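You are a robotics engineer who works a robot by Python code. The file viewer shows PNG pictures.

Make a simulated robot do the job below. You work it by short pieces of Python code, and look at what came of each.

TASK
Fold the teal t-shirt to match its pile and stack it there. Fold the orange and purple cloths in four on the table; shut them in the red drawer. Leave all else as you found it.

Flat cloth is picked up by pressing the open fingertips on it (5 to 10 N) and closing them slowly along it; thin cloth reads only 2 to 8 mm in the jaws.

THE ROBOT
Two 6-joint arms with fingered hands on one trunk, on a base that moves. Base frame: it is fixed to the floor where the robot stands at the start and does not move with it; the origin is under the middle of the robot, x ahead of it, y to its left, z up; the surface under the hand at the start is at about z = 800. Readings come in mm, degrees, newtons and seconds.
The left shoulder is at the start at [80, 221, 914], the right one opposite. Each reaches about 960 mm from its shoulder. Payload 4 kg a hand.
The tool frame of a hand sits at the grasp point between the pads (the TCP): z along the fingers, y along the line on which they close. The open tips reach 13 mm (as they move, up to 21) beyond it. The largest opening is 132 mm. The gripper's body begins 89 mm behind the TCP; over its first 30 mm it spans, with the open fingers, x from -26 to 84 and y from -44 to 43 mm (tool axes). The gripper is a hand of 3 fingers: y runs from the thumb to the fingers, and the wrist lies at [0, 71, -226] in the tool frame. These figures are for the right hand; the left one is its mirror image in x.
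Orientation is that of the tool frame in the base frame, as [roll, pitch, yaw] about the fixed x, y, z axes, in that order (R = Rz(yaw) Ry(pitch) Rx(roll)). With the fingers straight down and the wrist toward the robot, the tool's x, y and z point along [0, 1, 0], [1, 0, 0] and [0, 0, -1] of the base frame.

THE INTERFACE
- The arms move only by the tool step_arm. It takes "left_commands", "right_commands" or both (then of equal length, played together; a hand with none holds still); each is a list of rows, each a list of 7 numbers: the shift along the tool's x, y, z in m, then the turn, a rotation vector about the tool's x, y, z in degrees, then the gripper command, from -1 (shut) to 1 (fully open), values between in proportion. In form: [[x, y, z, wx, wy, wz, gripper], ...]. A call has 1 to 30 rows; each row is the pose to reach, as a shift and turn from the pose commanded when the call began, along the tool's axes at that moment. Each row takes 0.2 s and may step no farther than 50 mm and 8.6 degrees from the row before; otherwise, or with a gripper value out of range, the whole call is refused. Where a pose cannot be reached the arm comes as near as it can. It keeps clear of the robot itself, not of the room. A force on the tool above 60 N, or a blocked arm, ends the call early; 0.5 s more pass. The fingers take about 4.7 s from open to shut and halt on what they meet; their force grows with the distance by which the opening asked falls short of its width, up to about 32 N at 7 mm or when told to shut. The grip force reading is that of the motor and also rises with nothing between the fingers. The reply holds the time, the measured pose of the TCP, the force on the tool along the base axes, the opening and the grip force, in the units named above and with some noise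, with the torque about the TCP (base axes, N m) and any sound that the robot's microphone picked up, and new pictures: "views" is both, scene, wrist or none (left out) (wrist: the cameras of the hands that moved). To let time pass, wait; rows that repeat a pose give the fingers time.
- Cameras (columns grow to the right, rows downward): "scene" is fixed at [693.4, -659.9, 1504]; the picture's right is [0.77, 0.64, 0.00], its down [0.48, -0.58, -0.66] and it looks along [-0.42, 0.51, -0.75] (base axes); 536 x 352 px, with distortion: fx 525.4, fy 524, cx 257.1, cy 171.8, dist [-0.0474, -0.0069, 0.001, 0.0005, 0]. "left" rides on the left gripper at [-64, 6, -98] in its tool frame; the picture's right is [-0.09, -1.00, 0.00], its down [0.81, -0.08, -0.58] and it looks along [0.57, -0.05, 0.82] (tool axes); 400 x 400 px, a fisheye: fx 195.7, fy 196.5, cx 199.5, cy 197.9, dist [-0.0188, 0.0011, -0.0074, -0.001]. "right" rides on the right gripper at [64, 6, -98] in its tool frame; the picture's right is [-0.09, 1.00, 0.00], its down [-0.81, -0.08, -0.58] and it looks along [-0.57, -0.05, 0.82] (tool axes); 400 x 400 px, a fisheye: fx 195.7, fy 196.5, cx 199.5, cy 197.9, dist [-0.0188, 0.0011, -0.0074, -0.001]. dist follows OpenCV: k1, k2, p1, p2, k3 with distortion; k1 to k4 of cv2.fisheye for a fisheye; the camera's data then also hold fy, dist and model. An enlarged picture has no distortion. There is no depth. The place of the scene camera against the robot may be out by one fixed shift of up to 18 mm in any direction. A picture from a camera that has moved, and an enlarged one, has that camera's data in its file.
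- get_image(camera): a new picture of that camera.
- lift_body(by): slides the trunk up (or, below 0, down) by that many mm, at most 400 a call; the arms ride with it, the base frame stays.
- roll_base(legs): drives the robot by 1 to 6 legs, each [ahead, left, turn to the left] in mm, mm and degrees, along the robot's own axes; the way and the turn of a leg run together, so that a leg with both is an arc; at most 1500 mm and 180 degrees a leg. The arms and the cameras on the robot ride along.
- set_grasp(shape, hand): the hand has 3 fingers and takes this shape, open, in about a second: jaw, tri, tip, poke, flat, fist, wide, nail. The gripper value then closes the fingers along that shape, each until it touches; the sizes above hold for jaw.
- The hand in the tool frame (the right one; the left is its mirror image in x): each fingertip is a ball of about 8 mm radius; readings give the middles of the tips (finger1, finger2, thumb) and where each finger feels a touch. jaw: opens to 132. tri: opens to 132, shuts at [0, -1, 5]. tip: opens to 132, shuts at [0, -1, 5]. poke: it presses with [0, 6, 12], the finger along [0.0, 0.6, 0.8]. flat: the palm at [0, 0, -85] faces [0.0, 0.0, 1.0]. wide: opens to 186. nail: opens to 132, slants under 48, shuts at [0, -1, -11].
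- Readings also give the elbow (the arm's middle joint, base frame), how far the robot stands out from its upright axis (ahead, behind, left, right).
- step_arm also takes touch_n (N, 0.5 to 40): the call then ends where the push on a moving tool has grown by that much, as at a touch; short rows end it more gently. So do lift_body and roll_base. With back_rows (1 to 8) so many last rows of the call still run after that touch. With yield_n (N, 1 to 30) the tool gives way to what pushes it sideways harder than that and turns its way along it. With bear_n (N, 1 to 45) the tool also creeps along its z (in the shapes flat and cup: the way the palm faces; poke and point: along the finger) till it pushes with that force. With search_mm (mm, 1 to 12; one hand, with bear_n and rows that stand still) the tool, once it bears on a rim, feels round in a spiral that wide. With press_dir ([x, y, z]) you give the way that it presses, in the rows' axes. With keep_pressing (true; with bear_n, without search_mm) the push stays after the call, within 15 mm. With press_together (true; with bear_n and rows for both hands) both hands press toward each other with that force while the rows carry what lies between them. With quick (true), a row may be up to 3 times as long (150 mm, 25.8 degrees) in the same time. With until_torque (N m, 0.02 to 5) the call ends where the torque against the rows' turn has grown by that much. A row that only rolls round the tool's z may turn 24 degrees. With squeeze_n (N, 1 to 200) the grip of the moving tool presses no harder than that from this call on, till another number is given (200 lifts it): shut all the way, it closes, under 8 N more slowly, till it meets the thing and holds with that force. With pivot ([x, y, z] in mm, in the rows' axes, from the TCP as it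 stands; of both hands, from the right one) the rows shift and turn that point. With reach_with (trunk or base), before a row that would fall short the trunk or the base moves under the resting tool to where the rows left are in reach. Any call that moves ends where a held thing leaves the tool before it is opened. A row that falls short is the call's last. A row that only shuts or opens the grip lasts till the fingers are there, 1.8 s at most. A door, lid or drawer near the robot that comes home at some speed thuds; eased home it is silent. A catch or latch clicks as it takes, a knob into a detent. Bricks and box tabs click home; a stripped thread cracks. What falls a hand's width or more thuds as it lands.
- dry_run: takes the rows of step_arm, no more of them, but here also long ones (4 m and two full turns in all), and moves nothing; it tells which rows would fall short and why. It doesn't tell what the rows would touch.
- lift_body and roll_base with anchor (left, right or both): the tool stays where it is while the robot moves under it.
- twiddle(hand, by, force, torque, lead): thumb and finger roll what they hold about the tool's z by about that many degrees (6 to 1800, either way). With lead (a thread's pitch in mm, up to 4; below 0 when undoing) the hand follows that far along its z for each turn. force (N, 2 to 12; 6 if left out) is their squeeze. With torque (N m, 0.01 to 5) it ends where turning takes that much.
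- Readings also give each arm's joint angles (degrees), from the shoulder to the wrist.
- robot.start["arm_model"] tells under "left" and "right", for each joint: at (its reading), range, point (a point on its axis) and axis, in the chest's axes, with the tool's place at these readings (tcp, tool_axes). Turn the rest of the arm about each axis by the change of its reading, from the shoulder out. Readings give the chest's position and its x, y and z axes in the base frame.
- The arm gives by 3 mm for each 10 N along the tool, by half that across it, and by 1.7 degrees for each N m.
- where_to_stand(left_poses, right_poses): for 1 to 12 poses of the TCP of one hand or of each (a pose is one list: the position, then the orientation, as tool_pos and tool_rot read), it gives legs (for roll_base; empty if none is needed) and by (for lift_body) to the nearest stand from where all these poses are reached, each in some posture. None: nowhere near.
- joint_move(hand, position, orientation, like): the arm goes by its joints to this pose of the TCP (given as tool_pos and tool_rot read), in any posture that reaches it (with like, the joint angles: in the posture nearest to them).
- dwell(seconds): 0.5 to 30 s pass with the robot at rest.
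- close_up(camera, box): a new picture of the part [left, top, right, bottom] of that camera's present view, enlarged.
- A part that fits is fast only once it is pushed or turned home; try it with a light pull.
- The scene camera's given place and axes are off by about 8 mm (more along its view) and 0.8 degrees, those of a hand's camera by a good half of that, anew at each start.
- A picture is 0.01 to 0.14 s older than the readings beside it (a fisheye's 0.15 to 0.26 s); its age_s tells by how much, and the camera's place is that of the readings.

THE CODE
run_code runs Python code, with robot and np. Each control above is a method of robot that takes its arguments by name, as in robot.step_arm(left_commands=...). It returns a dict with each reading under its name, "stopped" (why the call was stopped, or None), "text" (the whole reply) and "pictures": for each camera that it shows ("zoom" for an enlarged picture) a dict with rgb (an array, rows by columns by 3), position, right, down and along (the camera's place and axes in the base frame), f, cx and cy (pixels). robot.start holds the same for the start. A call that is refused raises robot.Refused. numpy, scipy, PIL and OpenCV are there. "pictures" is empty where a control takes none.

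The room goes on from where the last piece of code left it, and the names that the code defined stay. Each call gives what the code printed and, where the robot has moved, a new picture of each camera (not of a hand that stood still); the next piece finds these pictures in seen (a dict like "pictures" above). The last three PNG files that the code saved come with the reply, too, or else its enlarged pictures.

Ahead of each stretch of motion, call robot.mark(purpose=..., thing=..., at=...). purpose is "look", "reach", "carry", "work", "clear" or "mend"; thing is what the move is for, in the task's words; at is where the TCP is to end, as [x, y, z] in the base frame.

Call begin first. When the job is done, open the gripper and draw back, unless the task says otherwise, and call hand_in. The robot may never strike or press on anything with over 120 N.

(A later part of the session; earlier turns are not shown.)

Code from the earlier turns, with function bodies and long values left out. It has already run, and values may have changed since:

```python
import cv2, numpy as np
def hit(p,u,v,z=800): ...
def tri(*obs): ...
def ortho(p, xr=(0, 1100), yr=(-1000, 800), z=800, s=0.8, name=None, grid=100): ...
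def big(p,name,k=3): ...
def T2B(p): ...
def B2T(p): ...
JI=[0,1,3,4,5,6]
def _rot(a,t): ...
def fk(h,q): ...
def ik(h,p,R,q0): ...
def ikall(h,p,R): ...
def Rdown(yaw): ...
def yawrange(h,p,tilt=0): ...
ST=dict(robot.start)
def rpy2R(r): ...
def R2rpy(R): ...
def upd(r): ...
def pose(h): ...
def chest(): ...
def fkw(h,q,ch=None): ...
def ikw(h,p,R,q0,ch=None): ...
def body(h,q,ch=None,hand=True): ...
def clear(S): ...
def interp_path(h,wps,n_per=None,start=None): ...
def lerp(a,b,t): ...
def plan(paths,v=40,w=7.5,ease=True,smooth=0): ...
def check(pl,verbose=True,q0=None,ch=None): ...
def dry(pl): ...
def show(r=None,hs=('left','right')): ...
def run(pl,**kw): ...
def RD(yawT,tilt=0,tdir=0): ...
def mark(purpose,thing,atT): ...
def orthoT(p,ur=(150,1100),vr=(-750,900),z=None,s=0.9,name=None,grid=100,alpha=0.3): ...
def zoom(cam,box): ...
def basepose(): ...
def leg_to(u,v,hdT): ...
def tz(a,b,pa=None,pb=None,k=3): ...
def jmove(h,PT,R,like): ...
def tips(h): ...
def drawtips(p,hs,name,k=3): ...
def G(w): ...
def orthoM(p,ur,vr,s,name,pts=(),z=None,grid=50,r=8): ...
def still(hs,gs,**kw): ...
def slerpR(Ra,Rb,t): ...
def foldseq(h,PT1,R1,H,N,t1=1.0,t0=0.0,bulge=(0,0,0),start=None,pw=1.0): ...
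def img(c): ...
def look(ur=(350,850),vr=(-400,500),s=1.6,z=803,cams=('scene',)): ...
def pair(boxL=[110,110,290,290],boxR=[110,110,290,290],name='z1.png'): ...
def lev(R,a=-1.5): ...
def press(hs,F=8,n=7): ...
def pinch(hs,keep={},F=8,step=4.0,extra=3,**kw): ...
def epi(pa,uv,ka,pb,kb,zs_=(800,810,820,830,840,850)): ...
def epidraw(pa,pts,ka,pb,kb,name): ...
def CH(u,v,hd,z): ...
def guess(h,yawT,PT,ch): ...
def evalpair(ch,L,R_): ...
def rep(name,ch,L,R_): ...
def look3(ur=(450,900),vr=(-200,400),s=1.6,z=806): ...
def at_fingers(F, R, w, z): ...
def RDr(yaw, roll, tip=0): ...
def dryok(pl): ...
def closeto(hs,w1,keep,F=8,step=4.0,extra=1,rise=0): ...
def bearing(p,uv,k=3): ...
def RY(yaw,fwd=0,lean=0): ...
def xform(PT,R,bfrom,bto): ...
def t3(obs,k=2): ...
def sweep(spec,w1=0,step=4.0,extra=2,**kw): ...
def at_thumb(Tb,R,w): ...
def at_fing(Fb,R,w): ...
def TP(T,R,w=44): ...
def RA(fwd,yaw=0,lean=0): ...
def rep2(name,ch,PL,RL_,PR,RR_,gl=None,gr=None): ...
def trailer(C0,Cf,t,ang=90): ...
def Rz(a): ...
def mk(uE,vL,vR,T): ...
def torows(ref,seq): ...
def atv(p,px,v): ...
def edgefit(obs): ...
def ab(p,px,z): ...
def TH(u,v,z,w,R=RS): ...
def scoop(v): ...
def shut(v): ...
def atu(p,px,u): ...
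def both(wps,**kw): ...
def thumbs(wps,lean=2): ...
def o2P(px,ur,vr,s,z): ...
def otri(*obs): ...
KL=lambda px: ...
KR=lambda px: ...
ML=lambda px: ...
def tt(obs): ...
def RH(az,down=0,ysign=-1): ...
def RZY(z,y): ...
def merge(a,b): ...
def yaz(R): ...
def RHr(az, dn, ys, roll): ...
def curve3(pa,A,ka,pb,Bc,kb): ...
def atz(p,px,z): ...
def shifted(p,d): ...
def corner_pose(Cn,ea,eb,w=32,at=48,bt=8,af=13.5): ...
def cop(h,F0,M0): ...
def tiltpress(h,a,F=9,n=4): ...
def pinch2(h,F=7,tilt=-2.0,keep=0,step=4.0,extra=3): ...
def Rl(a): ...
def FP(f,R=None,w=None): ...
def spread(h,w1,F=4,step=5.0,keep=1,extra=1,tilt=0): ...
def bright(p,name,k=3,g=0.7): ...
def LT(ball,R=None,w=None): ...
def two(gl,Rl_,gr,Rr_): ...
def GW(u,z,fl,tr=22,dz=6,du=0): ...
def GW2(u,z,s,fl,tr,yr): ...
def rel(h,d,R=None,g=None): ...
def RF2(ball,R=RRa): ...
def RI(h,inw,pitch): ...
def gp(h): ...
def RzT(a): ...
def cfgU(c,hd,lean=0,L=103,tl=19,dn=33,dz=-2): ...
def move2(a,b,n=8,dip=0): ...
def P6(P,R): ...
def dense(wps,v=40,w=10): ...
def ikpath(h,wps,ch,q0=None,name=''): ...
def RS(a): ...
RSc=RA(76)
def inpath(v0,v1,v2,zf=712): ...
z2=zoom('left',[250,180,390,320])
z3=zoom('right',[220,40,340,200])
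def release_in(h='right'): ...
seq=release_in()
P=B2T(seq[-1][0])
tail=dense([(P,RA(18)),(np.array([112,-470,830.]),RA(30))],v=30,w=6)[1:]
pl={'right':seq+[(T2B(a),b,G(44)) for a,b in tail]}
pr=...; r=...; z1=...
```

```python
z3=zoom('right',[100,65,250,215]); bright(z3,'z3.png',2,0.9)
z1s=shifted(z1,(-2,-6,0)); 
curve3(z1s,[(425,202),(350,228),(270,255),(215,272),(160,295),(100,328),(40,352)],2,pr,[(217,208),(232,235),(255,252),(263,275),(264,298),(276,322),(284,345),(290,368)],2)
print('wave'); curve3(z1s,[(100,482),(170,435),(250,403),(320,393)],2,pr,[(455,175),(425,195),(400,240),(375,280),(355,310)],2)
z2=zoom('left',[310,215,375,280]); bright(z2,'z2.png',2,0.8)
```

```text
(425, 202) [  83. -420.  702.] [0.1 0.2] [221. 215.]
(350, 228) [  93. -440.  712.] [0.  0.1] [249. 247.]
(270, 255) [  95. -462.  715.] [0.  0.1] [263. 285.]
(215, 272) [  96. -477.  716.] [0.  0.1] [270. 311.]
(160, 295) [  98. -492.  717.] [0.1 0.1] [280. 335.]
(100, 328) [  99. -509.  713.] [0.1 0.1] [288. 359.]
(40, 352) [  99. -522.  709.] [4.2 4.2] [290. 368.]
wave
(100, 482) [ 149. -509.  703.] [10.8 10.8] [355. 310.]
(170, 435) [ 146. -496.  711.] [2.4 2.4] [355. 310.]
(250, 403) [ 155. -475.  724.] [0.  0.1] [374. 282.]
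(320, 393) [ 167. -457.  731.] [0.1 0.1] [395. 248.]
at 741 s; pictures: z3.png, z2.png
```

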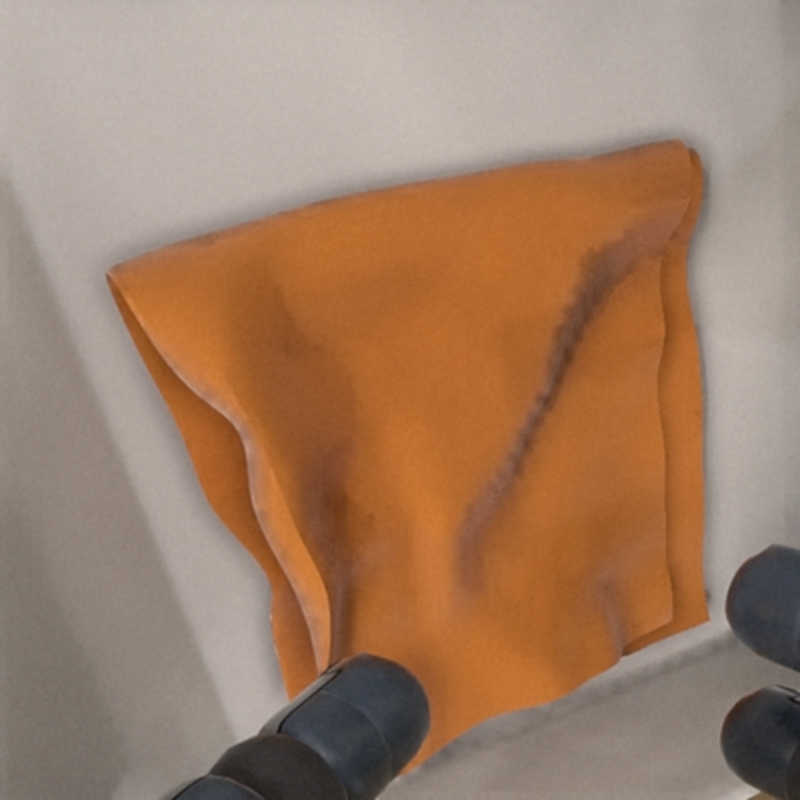

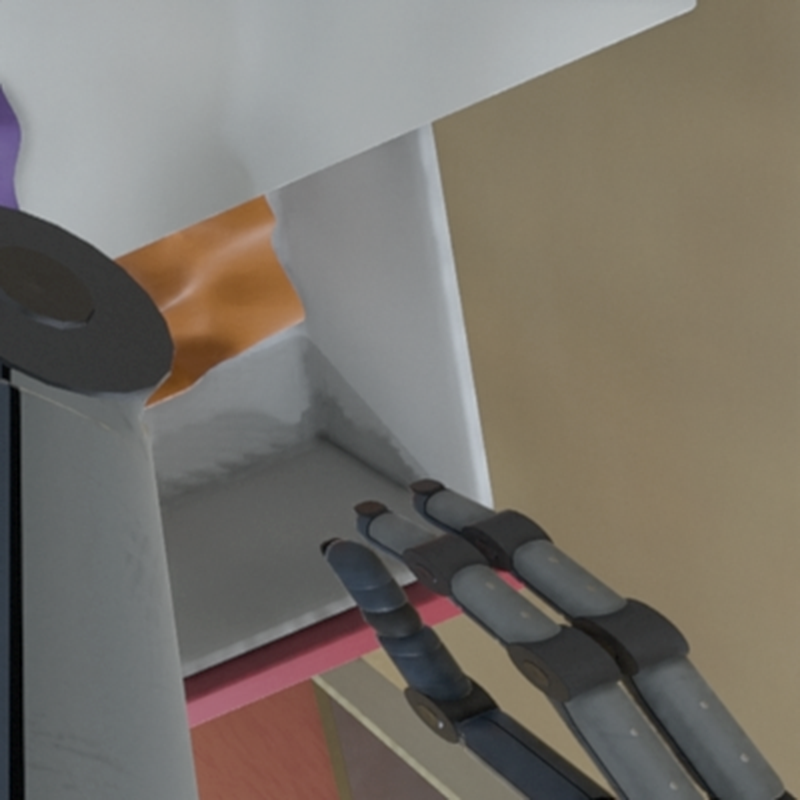

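```python
vp=-293
pl=plan({'right':[(T2B((150,-370,830)),RA(58),G(46)),(T2B((188,vp,804)),RSc,G(46)),(T2B((216,vp,801)),RSc,G(46))]},v=26,w=7,smooth=1); check(pl)
if dryok(pl):
    mark('reach','purple cloth, folded',(250,vp,803))
    r=run(pl); show(r,('right',))
    z3=zoom('right',[120,40,300,300]); bright(z3,'z3.png',2,0.7)
    z1=zoom('scene',[40,130,210,270]); bright(z1,'z1.png',2,0.7)
    for u in (232,240): print(u,[atu(z3,(a[0]/2,a[1]/2),u) for a in ((330,450),(360,450),(400,450))])
```

```text
right rows 10 ikerr 0.0 jump 8 clear {'table': 121, 'wallL': 822, 'wallR': 144, 'wallB': 915} 
   qmin [ -31.  -16.   96.   -6. -108.  -54.] qmax [-18.   8. 105.  28. -56. -49.] end [-31. -13.  96.  27. -56. -49.]
right T [ 216.1 -292.6  801. ] yaw 0 z [ 97.   0. -24.] F [ 2.2 -4.8  1.7] w 45.1 gf 0.0 q [-32. -14.  96.  27. -56. -49.]
t 743.4 chestT [ -22.7   33.6 1380.2] base [-10.1, 41.8, -93.8]
232 [array([ 232., -283.,  790.]), array([ 232., -282.,  799.]), array([ 232., -282.,  811.])]
240 [array([ 240., -286.,  787.]), array([ 240., -286.,  797.]), array([ 240., -286.,  810.])]
at 743 s; pictures: scene, right, z3.png, z1.png
```

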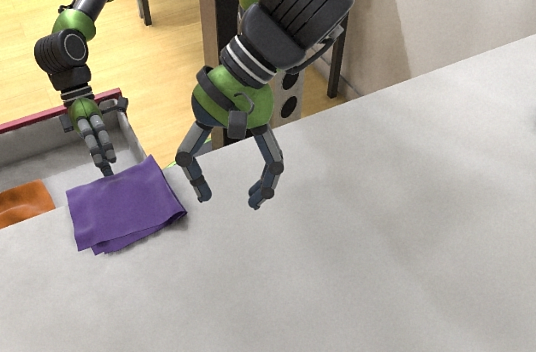

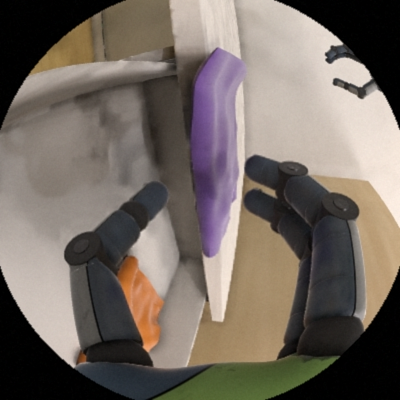

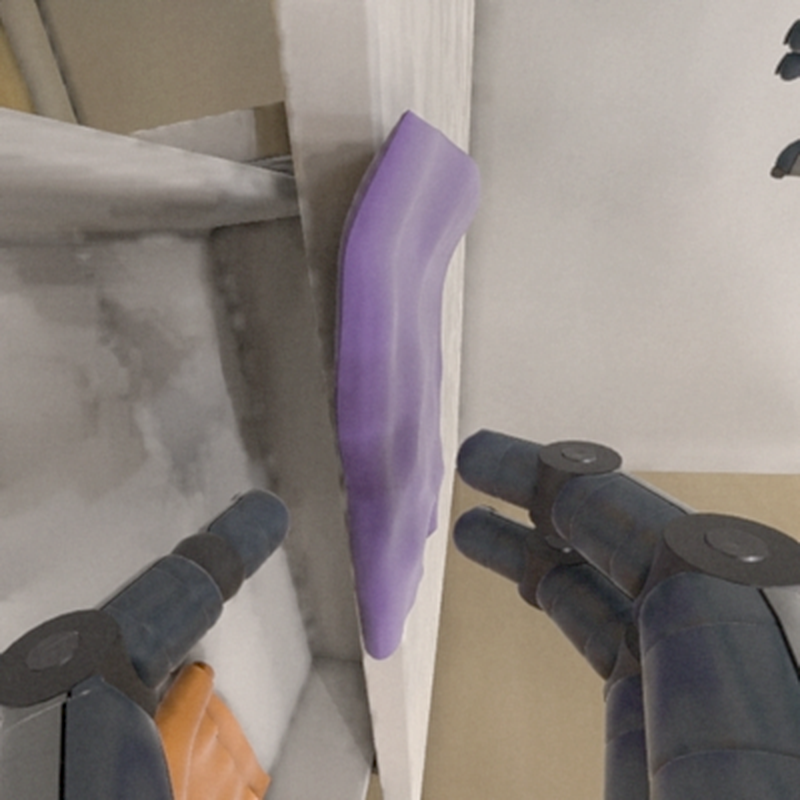

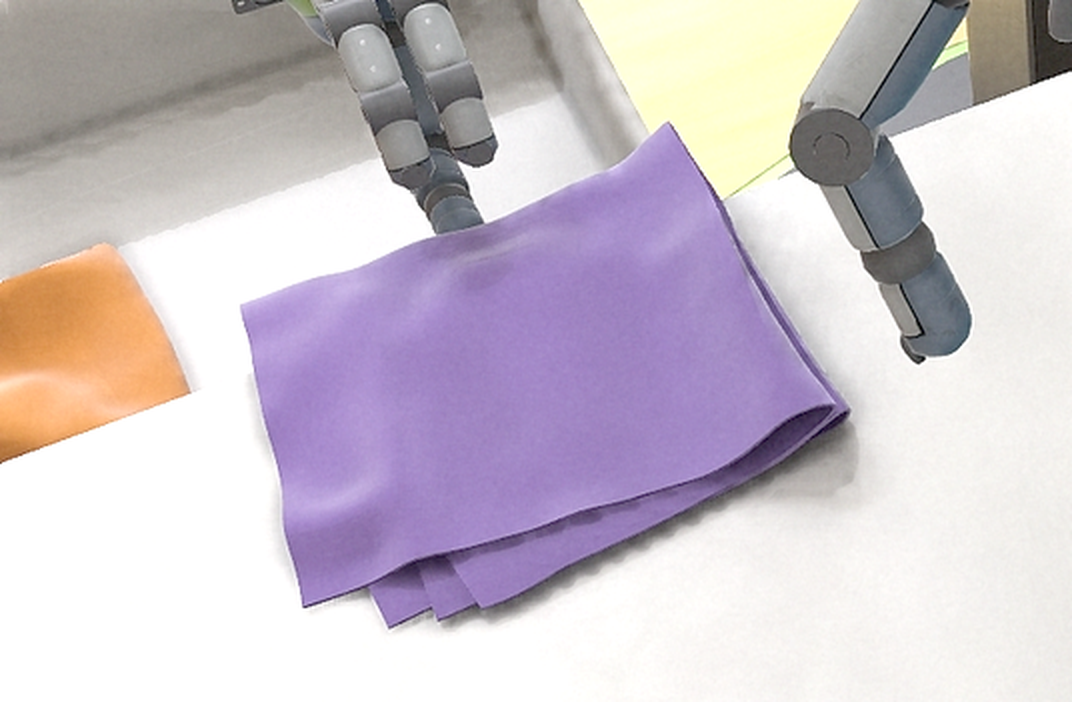

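```python
pl=plan({'right':[(T2B((236,vp,802)),RSc,G(46)),(T2B((255,vp,803)),RSc,G(42))]},v=12)
seq=pl['right']+[(T2B((255,vp,803+min(3,k*0.6))),RSc,G(w)) for k,w in enumerate((36,30,24,18,12,6,0,0,0,0))]
r=run({'right':seq},squeeze_n=12); show(r,('right',)); print(B2T(tips('right')))
z3=zoom('right',[120,40,300,300]); bright(z3,'z3.png',2,0.7)
z1=zoom('scene',[40,130,210,270]); bright(z1,'z1.png',2,0.7)
vq=-316
wps=[(T2B((247,-310,807)),RA(76),None),(T2B((228,vq,804)),RA(76),None),(T2B((194,vq,786)),RA(71),None),(T2B((161,vq,759)),RA(60),None),(T2B((139,vq,733)),RA(47),None),(T2B((122,vq,714)),RA(33),None)]
pl=plan({'right':wps},v=20,w=6,smooth=1); check(pl); print(dryok(pl))
```

```text
right T [ 254.5 -293.4  806.4] yaw 0 z [ 97.   0. -24.] F [-0.  -4.3  2.5] w 7.3 gf 12.1 q [-36.  -9.  93.  24. -56. -44.]
t 748.8 chestT [ -23.2   33.8 1380.2] base [-10.1, 41.8, -93.8]
[[ 259.9 -281.6  813.1]
 [ 260.6 -305.2  813.8]
 [ 254.6 -293.6  798.2]]
right rows 12 ikerr 0.0 jump 5 clear {'table': 90, 'wallL': 834, 'wallR': 283, 'wallB': 882} 
   qmin [-34. -13.  92.  -4. -92. -51.] qmax [-26.  -7.  97.  27. -56. -37.] end [-33.  -7.  92.  -4. -92. -37.]
True
at 749 s; pictures: scene, right, z3.png, z1.png
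```

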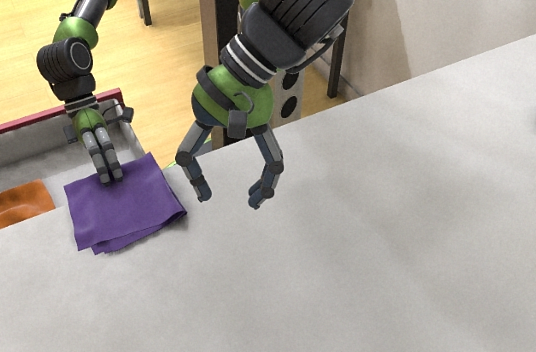

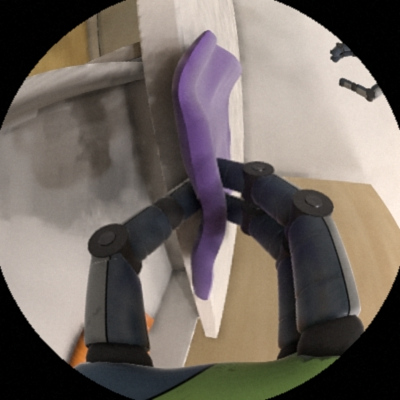

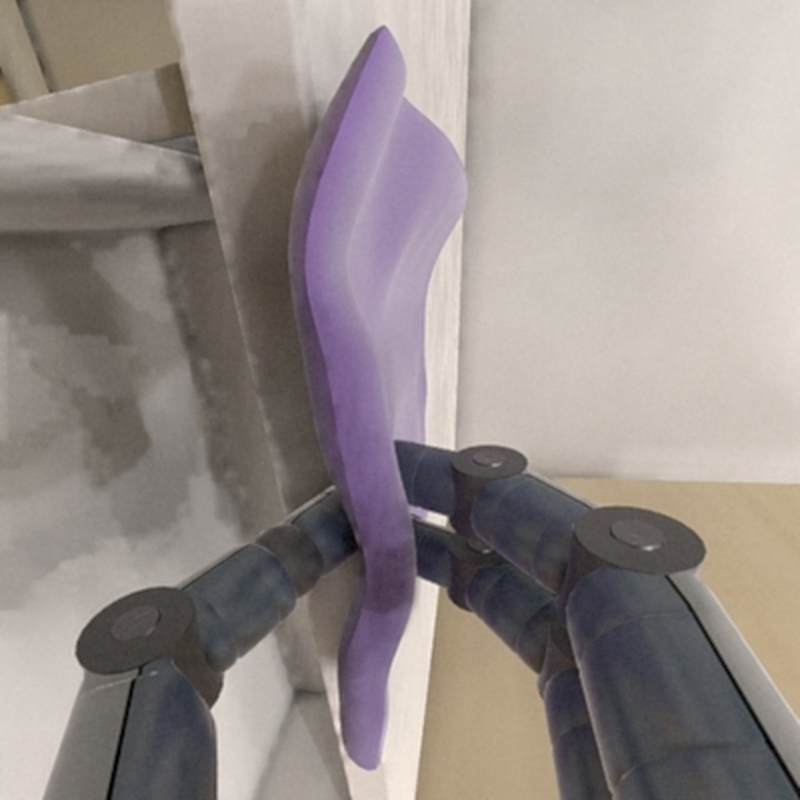

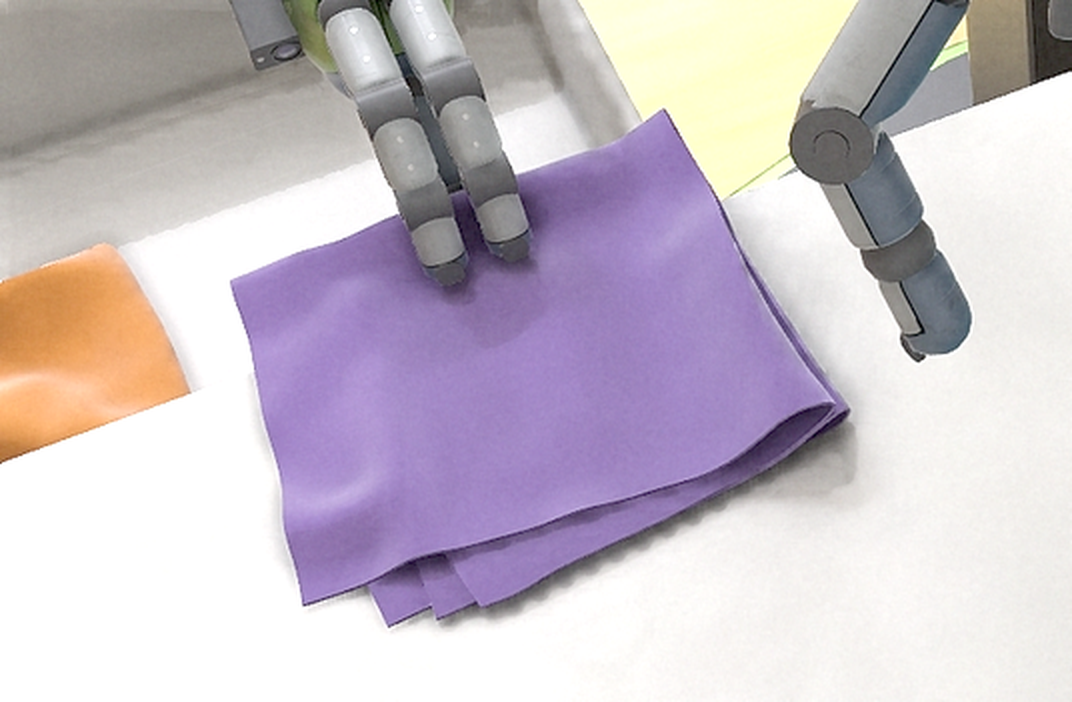

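```python
pl=plan({'right':[(T2B((249,-308,807)),RA(76),None),(T2B((232,vq,805)),RA(76),None)]},v=12,smooth=1)
mark('carry','purple cloth, into the red drawer',(122,vq,714))
r=run(pl); show(r,('right',))
s=shifted(img('scene'),(-2,-6,0)); orthoT(s,ur=(180,450),vr=(-480,-150),z=806,s=2.8,name='o1.png',grid=50,alpha=0.2)
```

```text
right T [ 232.2 -315.9  804.8] yaw 0 z [ 97.  -1. -24.] F [ 2.5 -4.5  1.7] w 6.6 gf 11.7 q [-30. -10.  93.  27. -57. -50.]
t 750.3 chestT [ -22.9   33.6 1380.2] base [-10.1, 41.8, -93.8]
at 750 s; pictures: scene, right, o1.png
```

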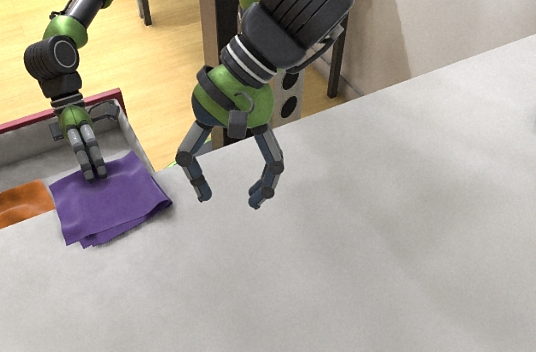

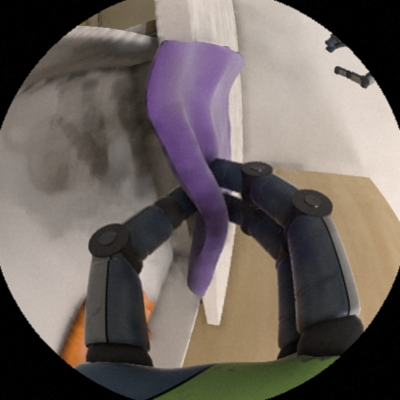

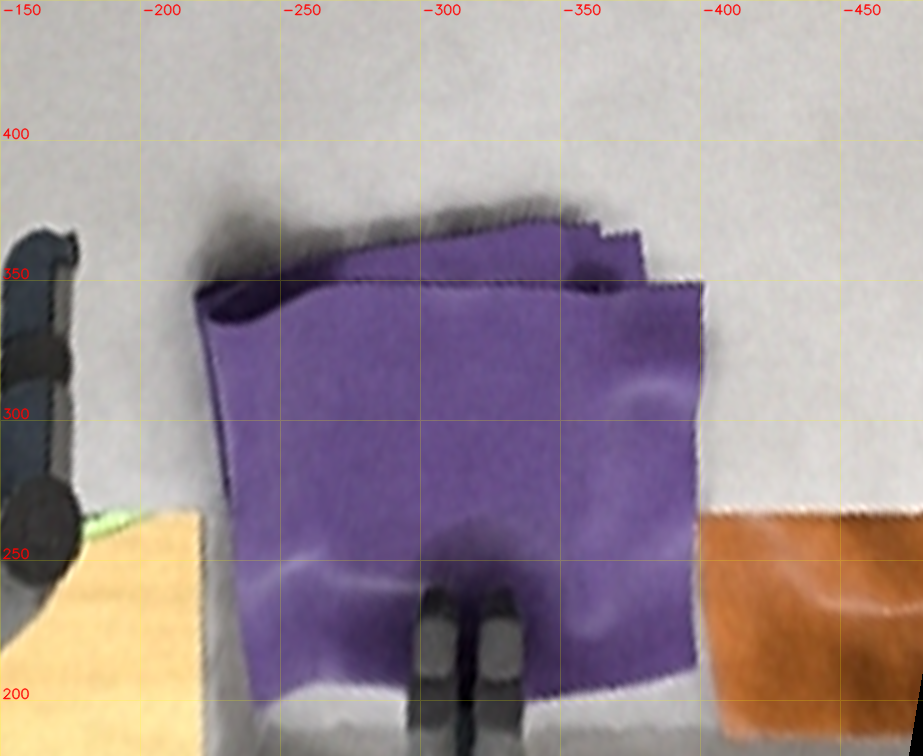

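```python
vq=-325
wps=[(T2B((218,-324,800)),RA(75),None),(T2B((194,vq,786)),RA(71),None),(T2B((161,vq,759)),RA(60),None),(T2B((139,vq,733)),RA(47),None),(T2B((122,vq,713)),RA(33),None)]
pl=plan({'right':wps},v=21,w=6,smooth=1)
if dryok(pl):
    r=run(pl); show(r,('right',)); print(B2T(tips('right')))
    pr=img('right'); orthoT(pr,ur=(30,330),vr=(-480,-180),z=695,s=2.8,name='o1.png',grid=50,alpha=0.2)
    bright(pr,'r.png',2,0.7); z1=zoom('scene',[0,110,180,250]); bright(z1,'z1.png',2,0.7)
```

```text
right T [ 121.9 -324.8  713.3] yaw 0 z [ 54.   0. -84.] F [ 1.1 -1.7  1.1] w 6.4 gf 12.2 q [-32.  -6.  92.  -4. -91. -39.]
t 752.7 chestT [ -22.7   33.5 1380.2] base [-10.1, 41.8, -93.8]
[[ 130.6 -312.6  714.6]
 [ 131.5 -336.6  714.6]
 [ 116.4 -325.   707.2]]
at 753 s; pictures: scene, right, o1.png, r.png, z1.png
```

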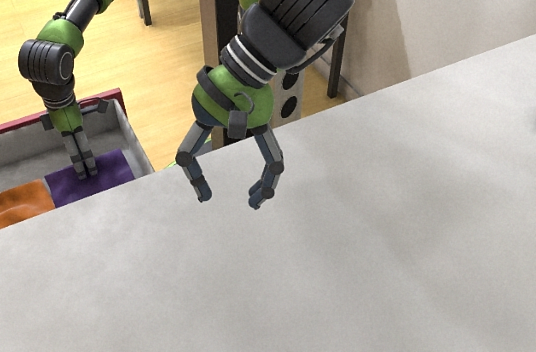

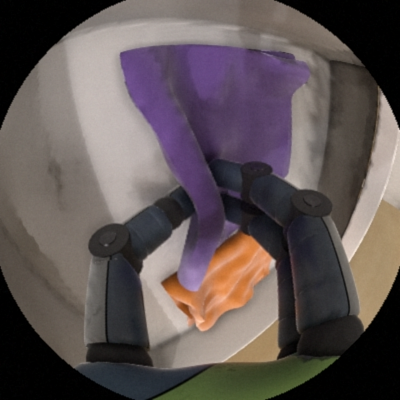

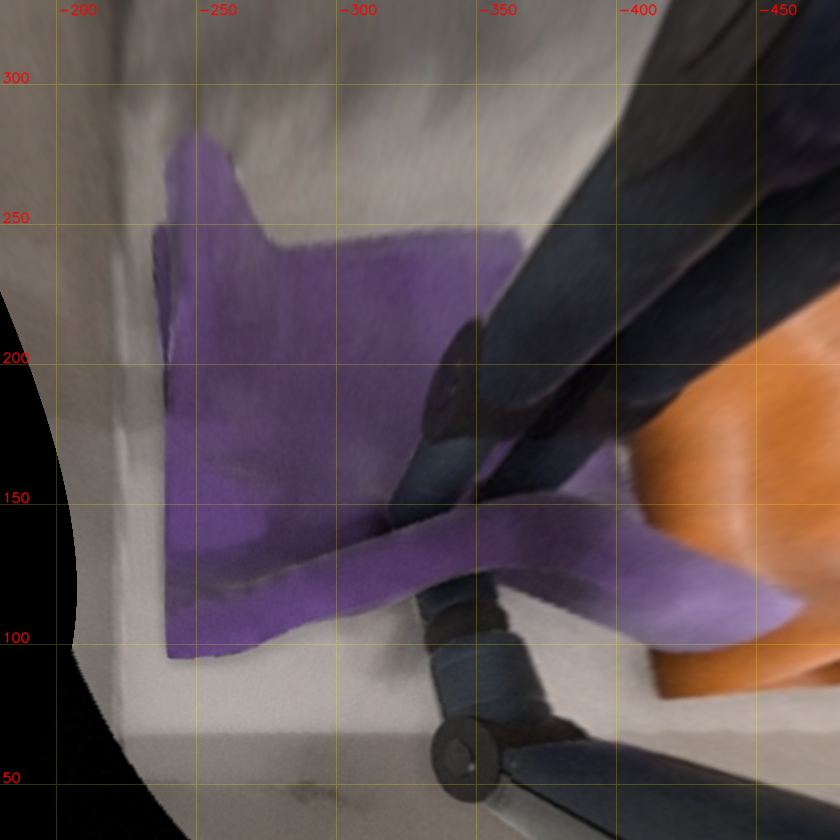

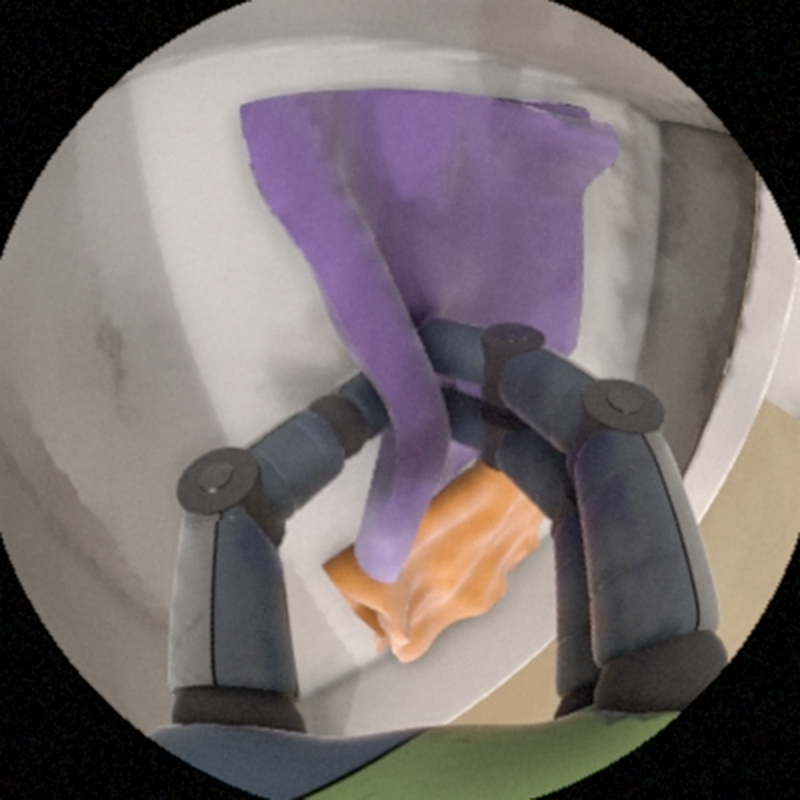

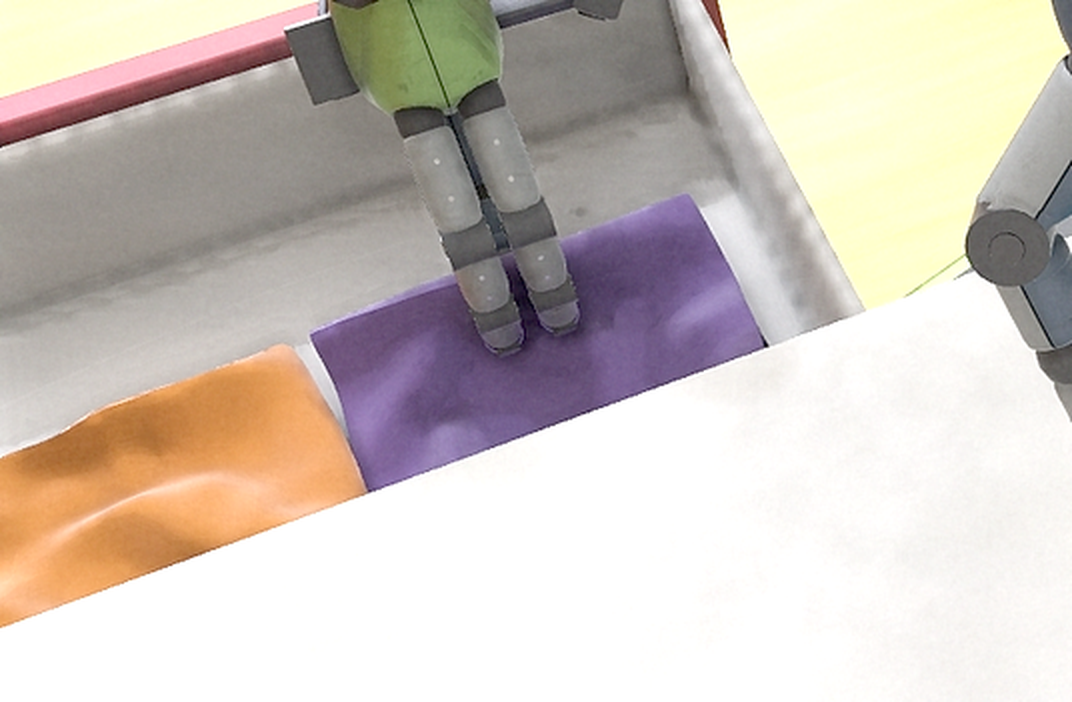

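```python
p,R=pose('right'); seq=[]
for t in (.17,.33,.5,.67,.83,1,1):
    seq.append((p+T2B((-11*t,0,5*t)),slerpR(R,RA(20),t),G(7+33*t)))
for du,z in ((-16,12),(-19,30),(-18,60)):
    seq.append((p+T2B((du,0,z)),RA(19),G(40)))
P=B2T(seq[-1][0])
tail=dense([(P,RA(19)),(np.array([135,-365,835.]),RA(30))],v=30,w=6)[1:]
pl={'right':seq+[(T2B(a),b,G(44)) for a,b in tail]}
check(pl)
if dryok(pl):
    mark('clear','purple cloth',(135,-365,835))
    r=run(pl); show(r,('right',))
    pr=img('right'); orthoT(pr,ur=(30,330),vr=(-620,-180),z=695,s=2.4,name='o1.png',grid=50,alpha=0.2)
    bright(pr,'r.png',2,0.7); z3=zoom('right',[90,40,260,210]); bright(z3,'z3.png',2,0.7)
```

```text
right rows 13 ikerr 0.0 jump 5 clear {'table': 148, 'wallL': 870, 'wallR': 235, 'wallB': 894} 
   qmin [ -36.   -5.   89.  -13. -114.  -44.] qmax [-30.   1. 105.  -5. -94. -36.] end [ -30.    1.  105.   -7. -114.  -44.]
right T [ 134.9 -365.2  835.1] yaw 0 z [ 50.   0. -87.] F [ 0.8 -1.5  0.7] w 43.1 gf 0.0 q [ -30.    1.  106.   -7. -114.  -44.]
t 755.9 chestT [ -22.5   33.4 1380.2] base [-10.1, 41.8, -93.8]
at 756 s; pictures: scene, right, o1.png, r.png, z3.png
```

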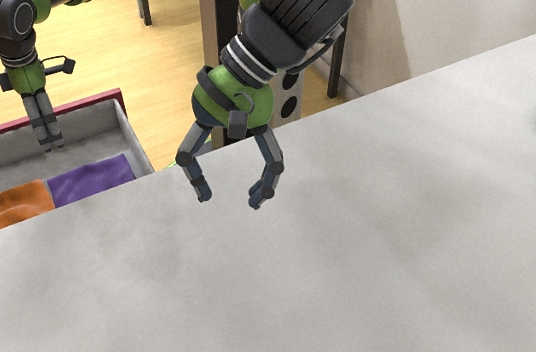

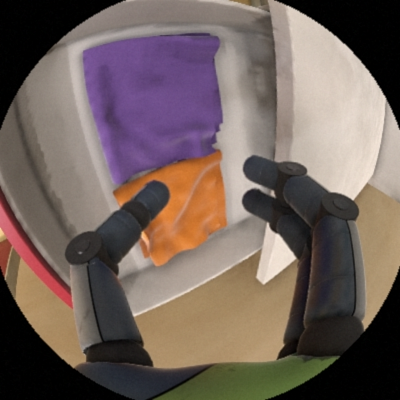

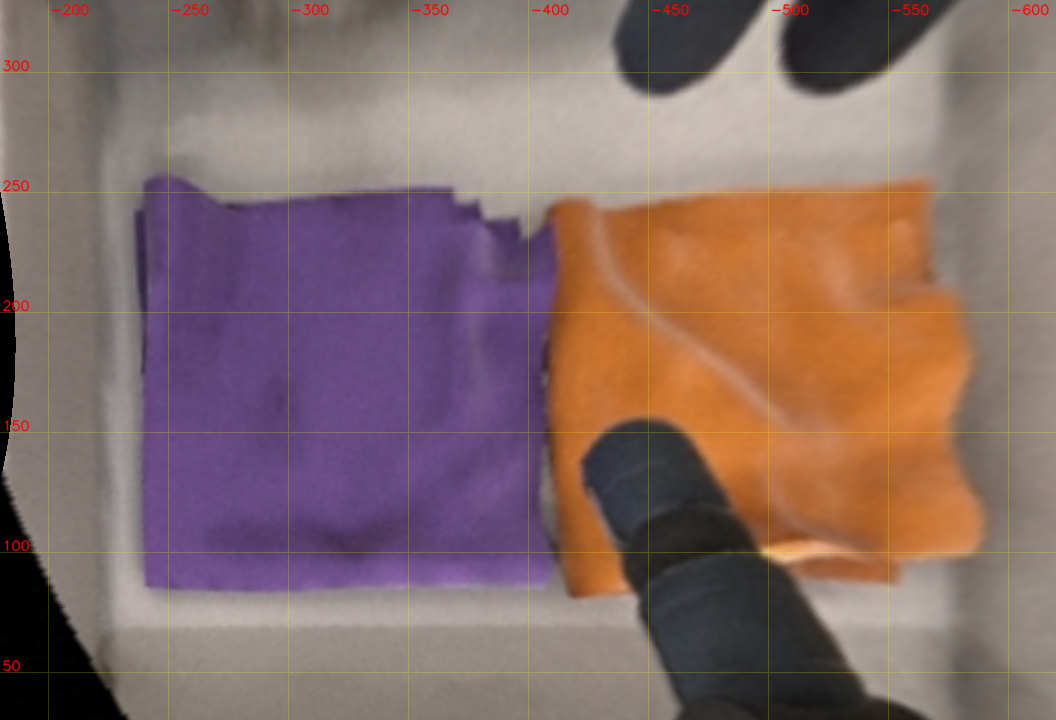

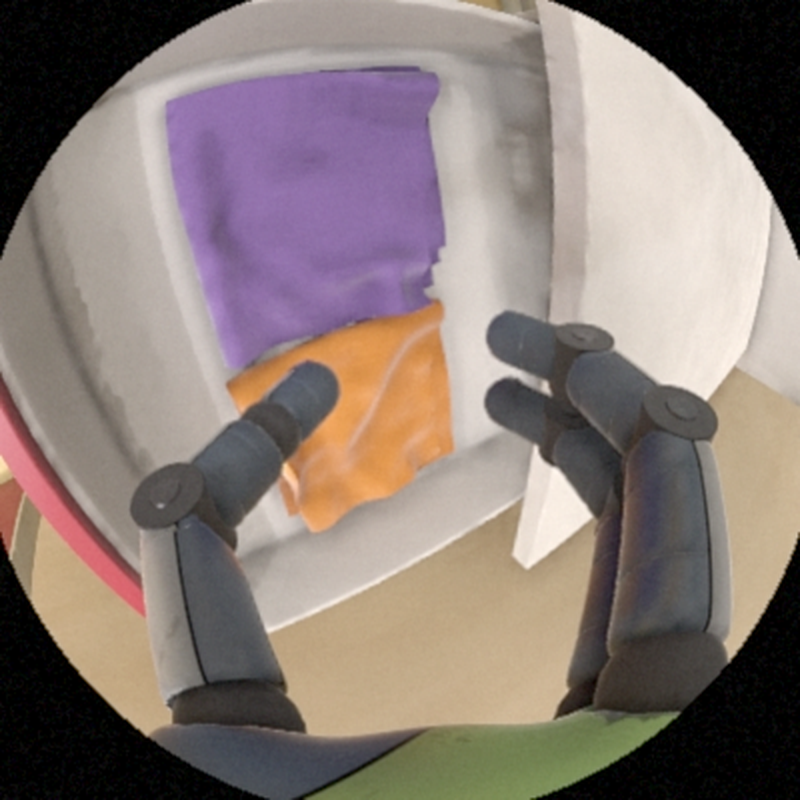

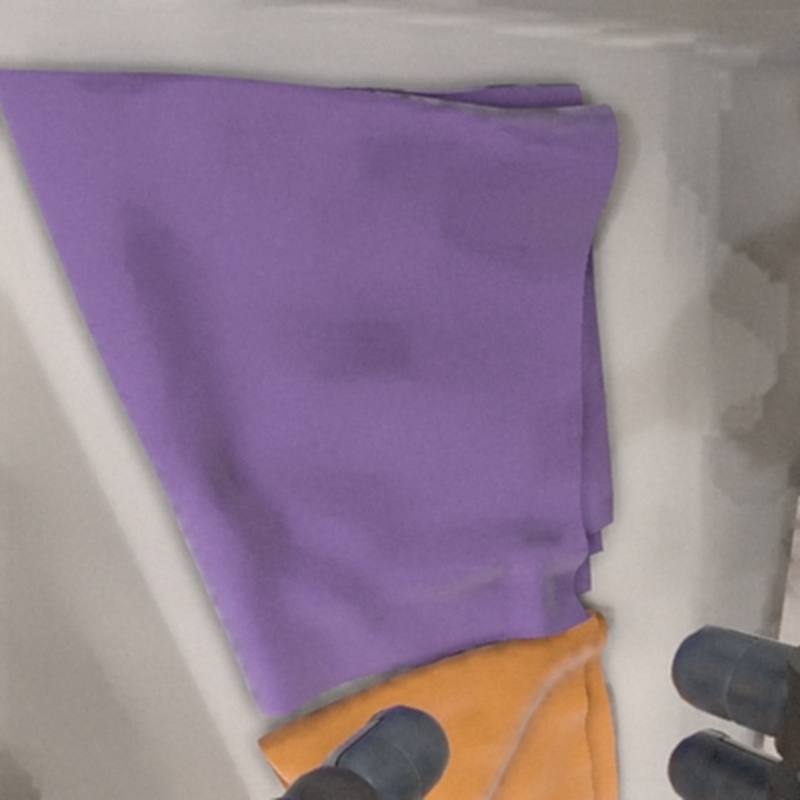

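```python
z3=zoom('right',[105,140,240,275]); bright(z3,'z3.png',2,0.9)
qR=np.array(ST['right_joint angles'])
for cz in (1380,1440):
    for f in (0,4,8):
        for z in (704,760):
            q,e=ikw('right',T2B((166,-505,z)),RA(f),qR,CH(-22.5,33,-70.8,cz)); print(cz,f,z,round(e),q[JI].round())
```

```text
1380 0 704 15 [-29.  46.  12. -25. -87. -34.]
1380 0 760 0 [ -29.   41.   31.  -26. -103.  -41.]
1380 4 704 7 [-28.  46.  12. -23. -85. -35.]
1380 4 760 0 [ -28.   36.   41.  -24. -104.  -43.]
1380 8 704 0 [-27.  43.  18. -21. -86. -37.]
1380 8 760 0 [ -27.   33.   47.  -22. -104.  -45.]
1440 0 704 43 [-29.  42.  12. -25. -78. -31.]
1440 0 760 17 [-29.  46.  12. -25. -87. -34.]
1440 4 704 35 [-28.  42.  12. -24. -76. -32.]
1440 4 760 9 [-28.  46.  12. -23. -85. -35.]
1440 8 704 27 [-27.  42.  12. -22. -74. -33.]
1440 8 760 1 [-27.  46.  12. -22. -83. -36.]
at 756 s; pictures: z3.png
```

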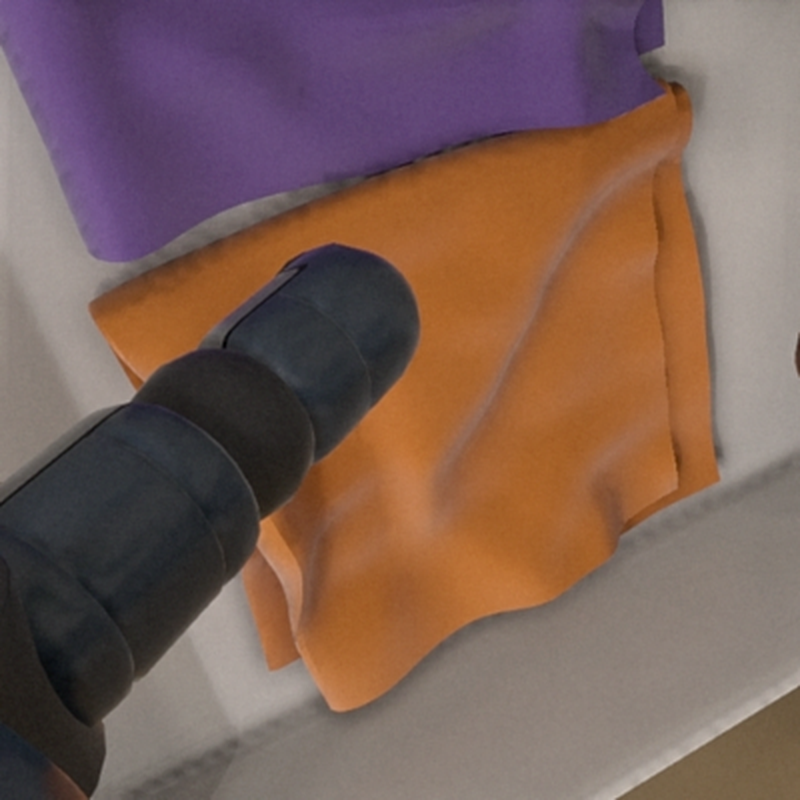

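```python
Rsm=lev(RD(0,14,-90),-1.5); w0=72
ft=np.array([[12.3,w0/2+8.3,4.9],[-12.2,w0/2+8.3,4.9],[0,-w0/2-9,4]])
Pt=np.array([168,-503,712.]); print(B2T(ft@Rsm.T)+Pt)
pl=plan({'right':[(T2B((150,-440,815)),slerpR(pose('right')[1],Rsm,0.35),G(60)),(T2B((165,-497,760)),slerpR(pose('right')[1],Rsm,0.85),G(w0)),(T2B((168,-503,735)),Rsm,G(w0)),(T2B(Pt),Rsm,G(w0))]},v=20,w=6,smooth=1)
check(pl)
test={'right':pl['right']+[(T2B(Pt-[0,0,10]),Rsm,G(w0))]}
if dryok(test):
    mark('mend','orange cloth, smooth the wave',Pt)
    r=run(pl,squeeze_n=200); F0=np.array(ST['right_ft_force']); M0=np.array(ST['right_moment'])
    r=press(['right'],4,7); show(r,('right',)); print(cop('right',F0,M0),B2T(tips('right')))
    pr=img('right'); orthoM(pr,(30,330),(-620,-340),2.8,'o1.png',pts=B2T(tips('right')),z=695,r=2); bright(pr,'r.png',2,0.9)
```

```text
[[ 212.4 -492.   705.4]
 [ 212.4 -515.7  711.3]
 [ 123.1 -504.3  707. ]]
right rows 12 ikerr 0.0 jump 11 clear {'table': 53, 'wallL': 891, 'wallR': 142, 'wallB': 762} 
   qmin [ -33.    3.   31.  -32. -114.  -45.] qmax [-29.  36. 103.  -9. -93. -27.] end [-33.  36.  31. -32. -93. -27.]
right T [ 168.4 -504.3  706.7] yaw 0 z [  3. -24. -97.] F [ 0.2 -0.7  1.2] w 71.7 gf 0.0 q [-33.  36.  30. -32. -92. -26.]
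t 760.7 chestT [ -21.8   32.8 1380.2] base [-10.1, 41.8, -93.8]
[  0.8  28.1 -94.1] [[ 213.  -493.5  700.1]
 [ 213.2 -517.9  706.3]
 [ 123.6 -505.3  701.1]]
at 761 s; pictures: scene, right, o1.png, r.png
```

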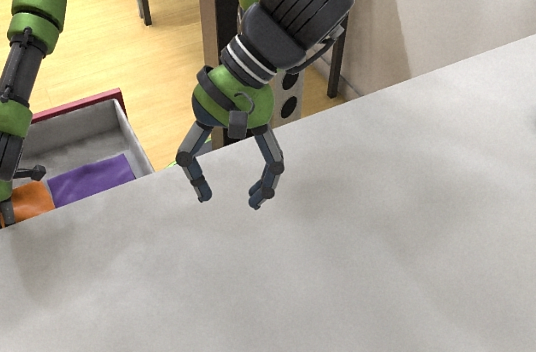

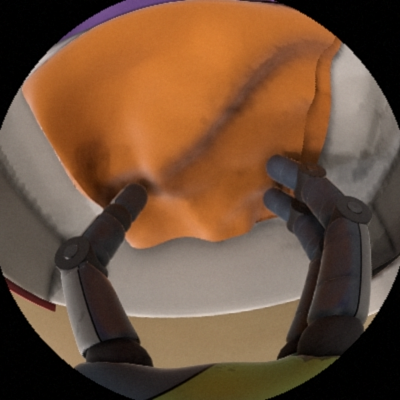

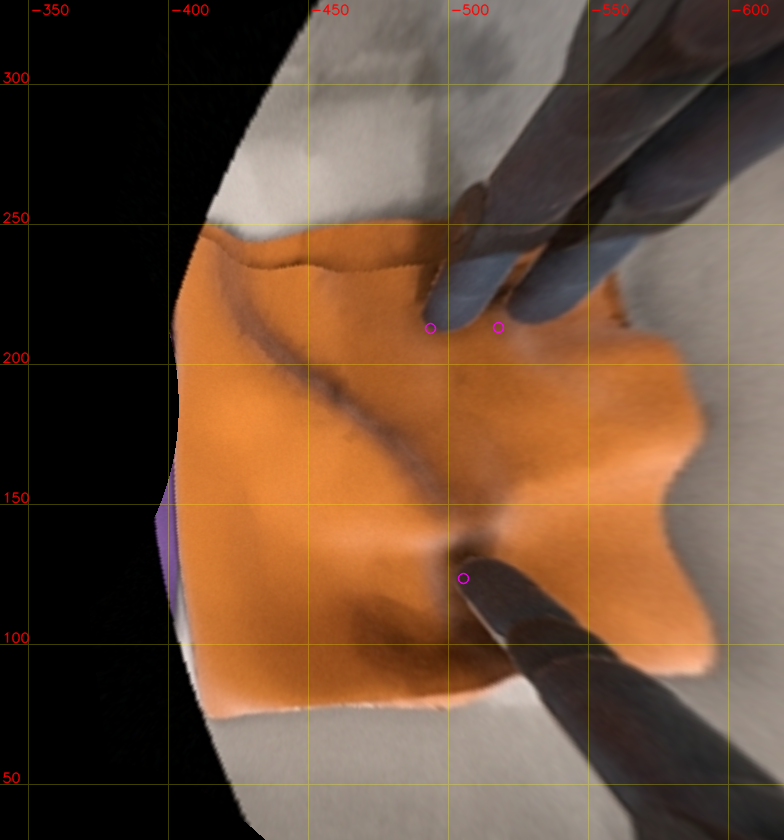

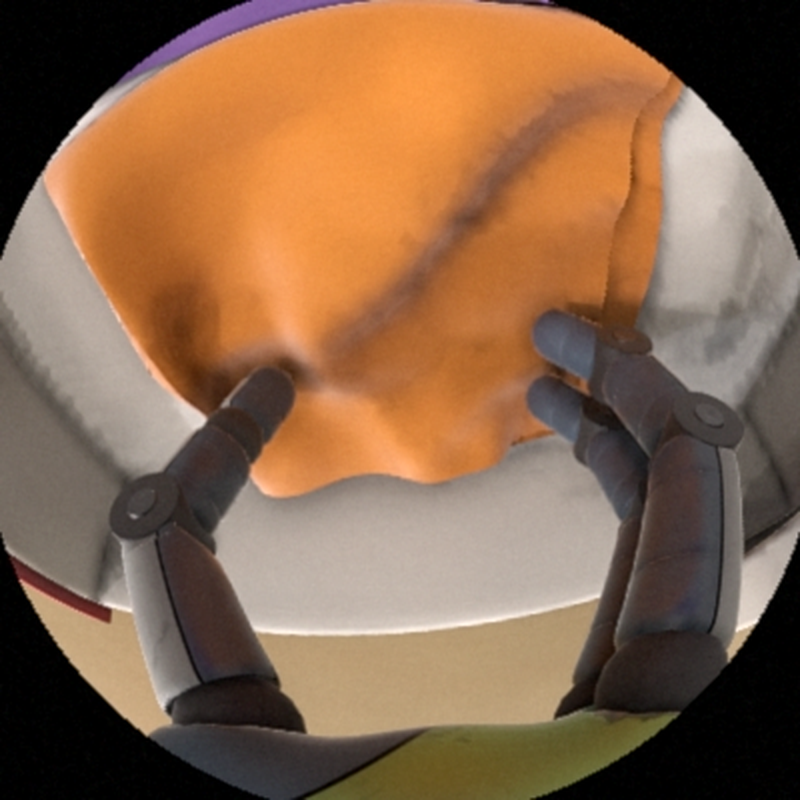

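```python
r=press(['right'],4,6); print(cop('right',F0,M0),B2T(tips('right')))
r=spread('right',88,F=4,step=3.5,keep=0,extra=2); show(r,('right',)); print(cop('right',F0,M0),B2T(tips('right')))
pr=img('right'); orthoM(pr,(30,330),(-620,-340),2.8,'o1.png',pts=B2T(tips('right')),z=692,r=2); bright(pr,'r.png',2,0.9)
```

```text
[  1.2 -38.7 -23.5] [[ 213.9 -494.   696.5]
 [ 214.1 -518.4  702.7]
 [ 124.5 -505.8  697.5]]
right T [ 169.5 -505.5  701.7] yaw 0 z [  3. -24. -97.] F [-0.7 -1.1  2.3] w 90.9 gf 1.3 q [-33.  38.  26. -32. -90. -25.]
t 765.5 chestT [ -21.8   32.8 1380.2] base [-10.1, 41.8, -93.8]
[  1.8  23.4 -15.6] [[ 224.6 -495.5  695.4]
 [ 221.6 -517.9  700.6]
 [ 114.8 -506.7  696.3]]
at 766 s; pictures: scene, right, o1.png, r.png
```

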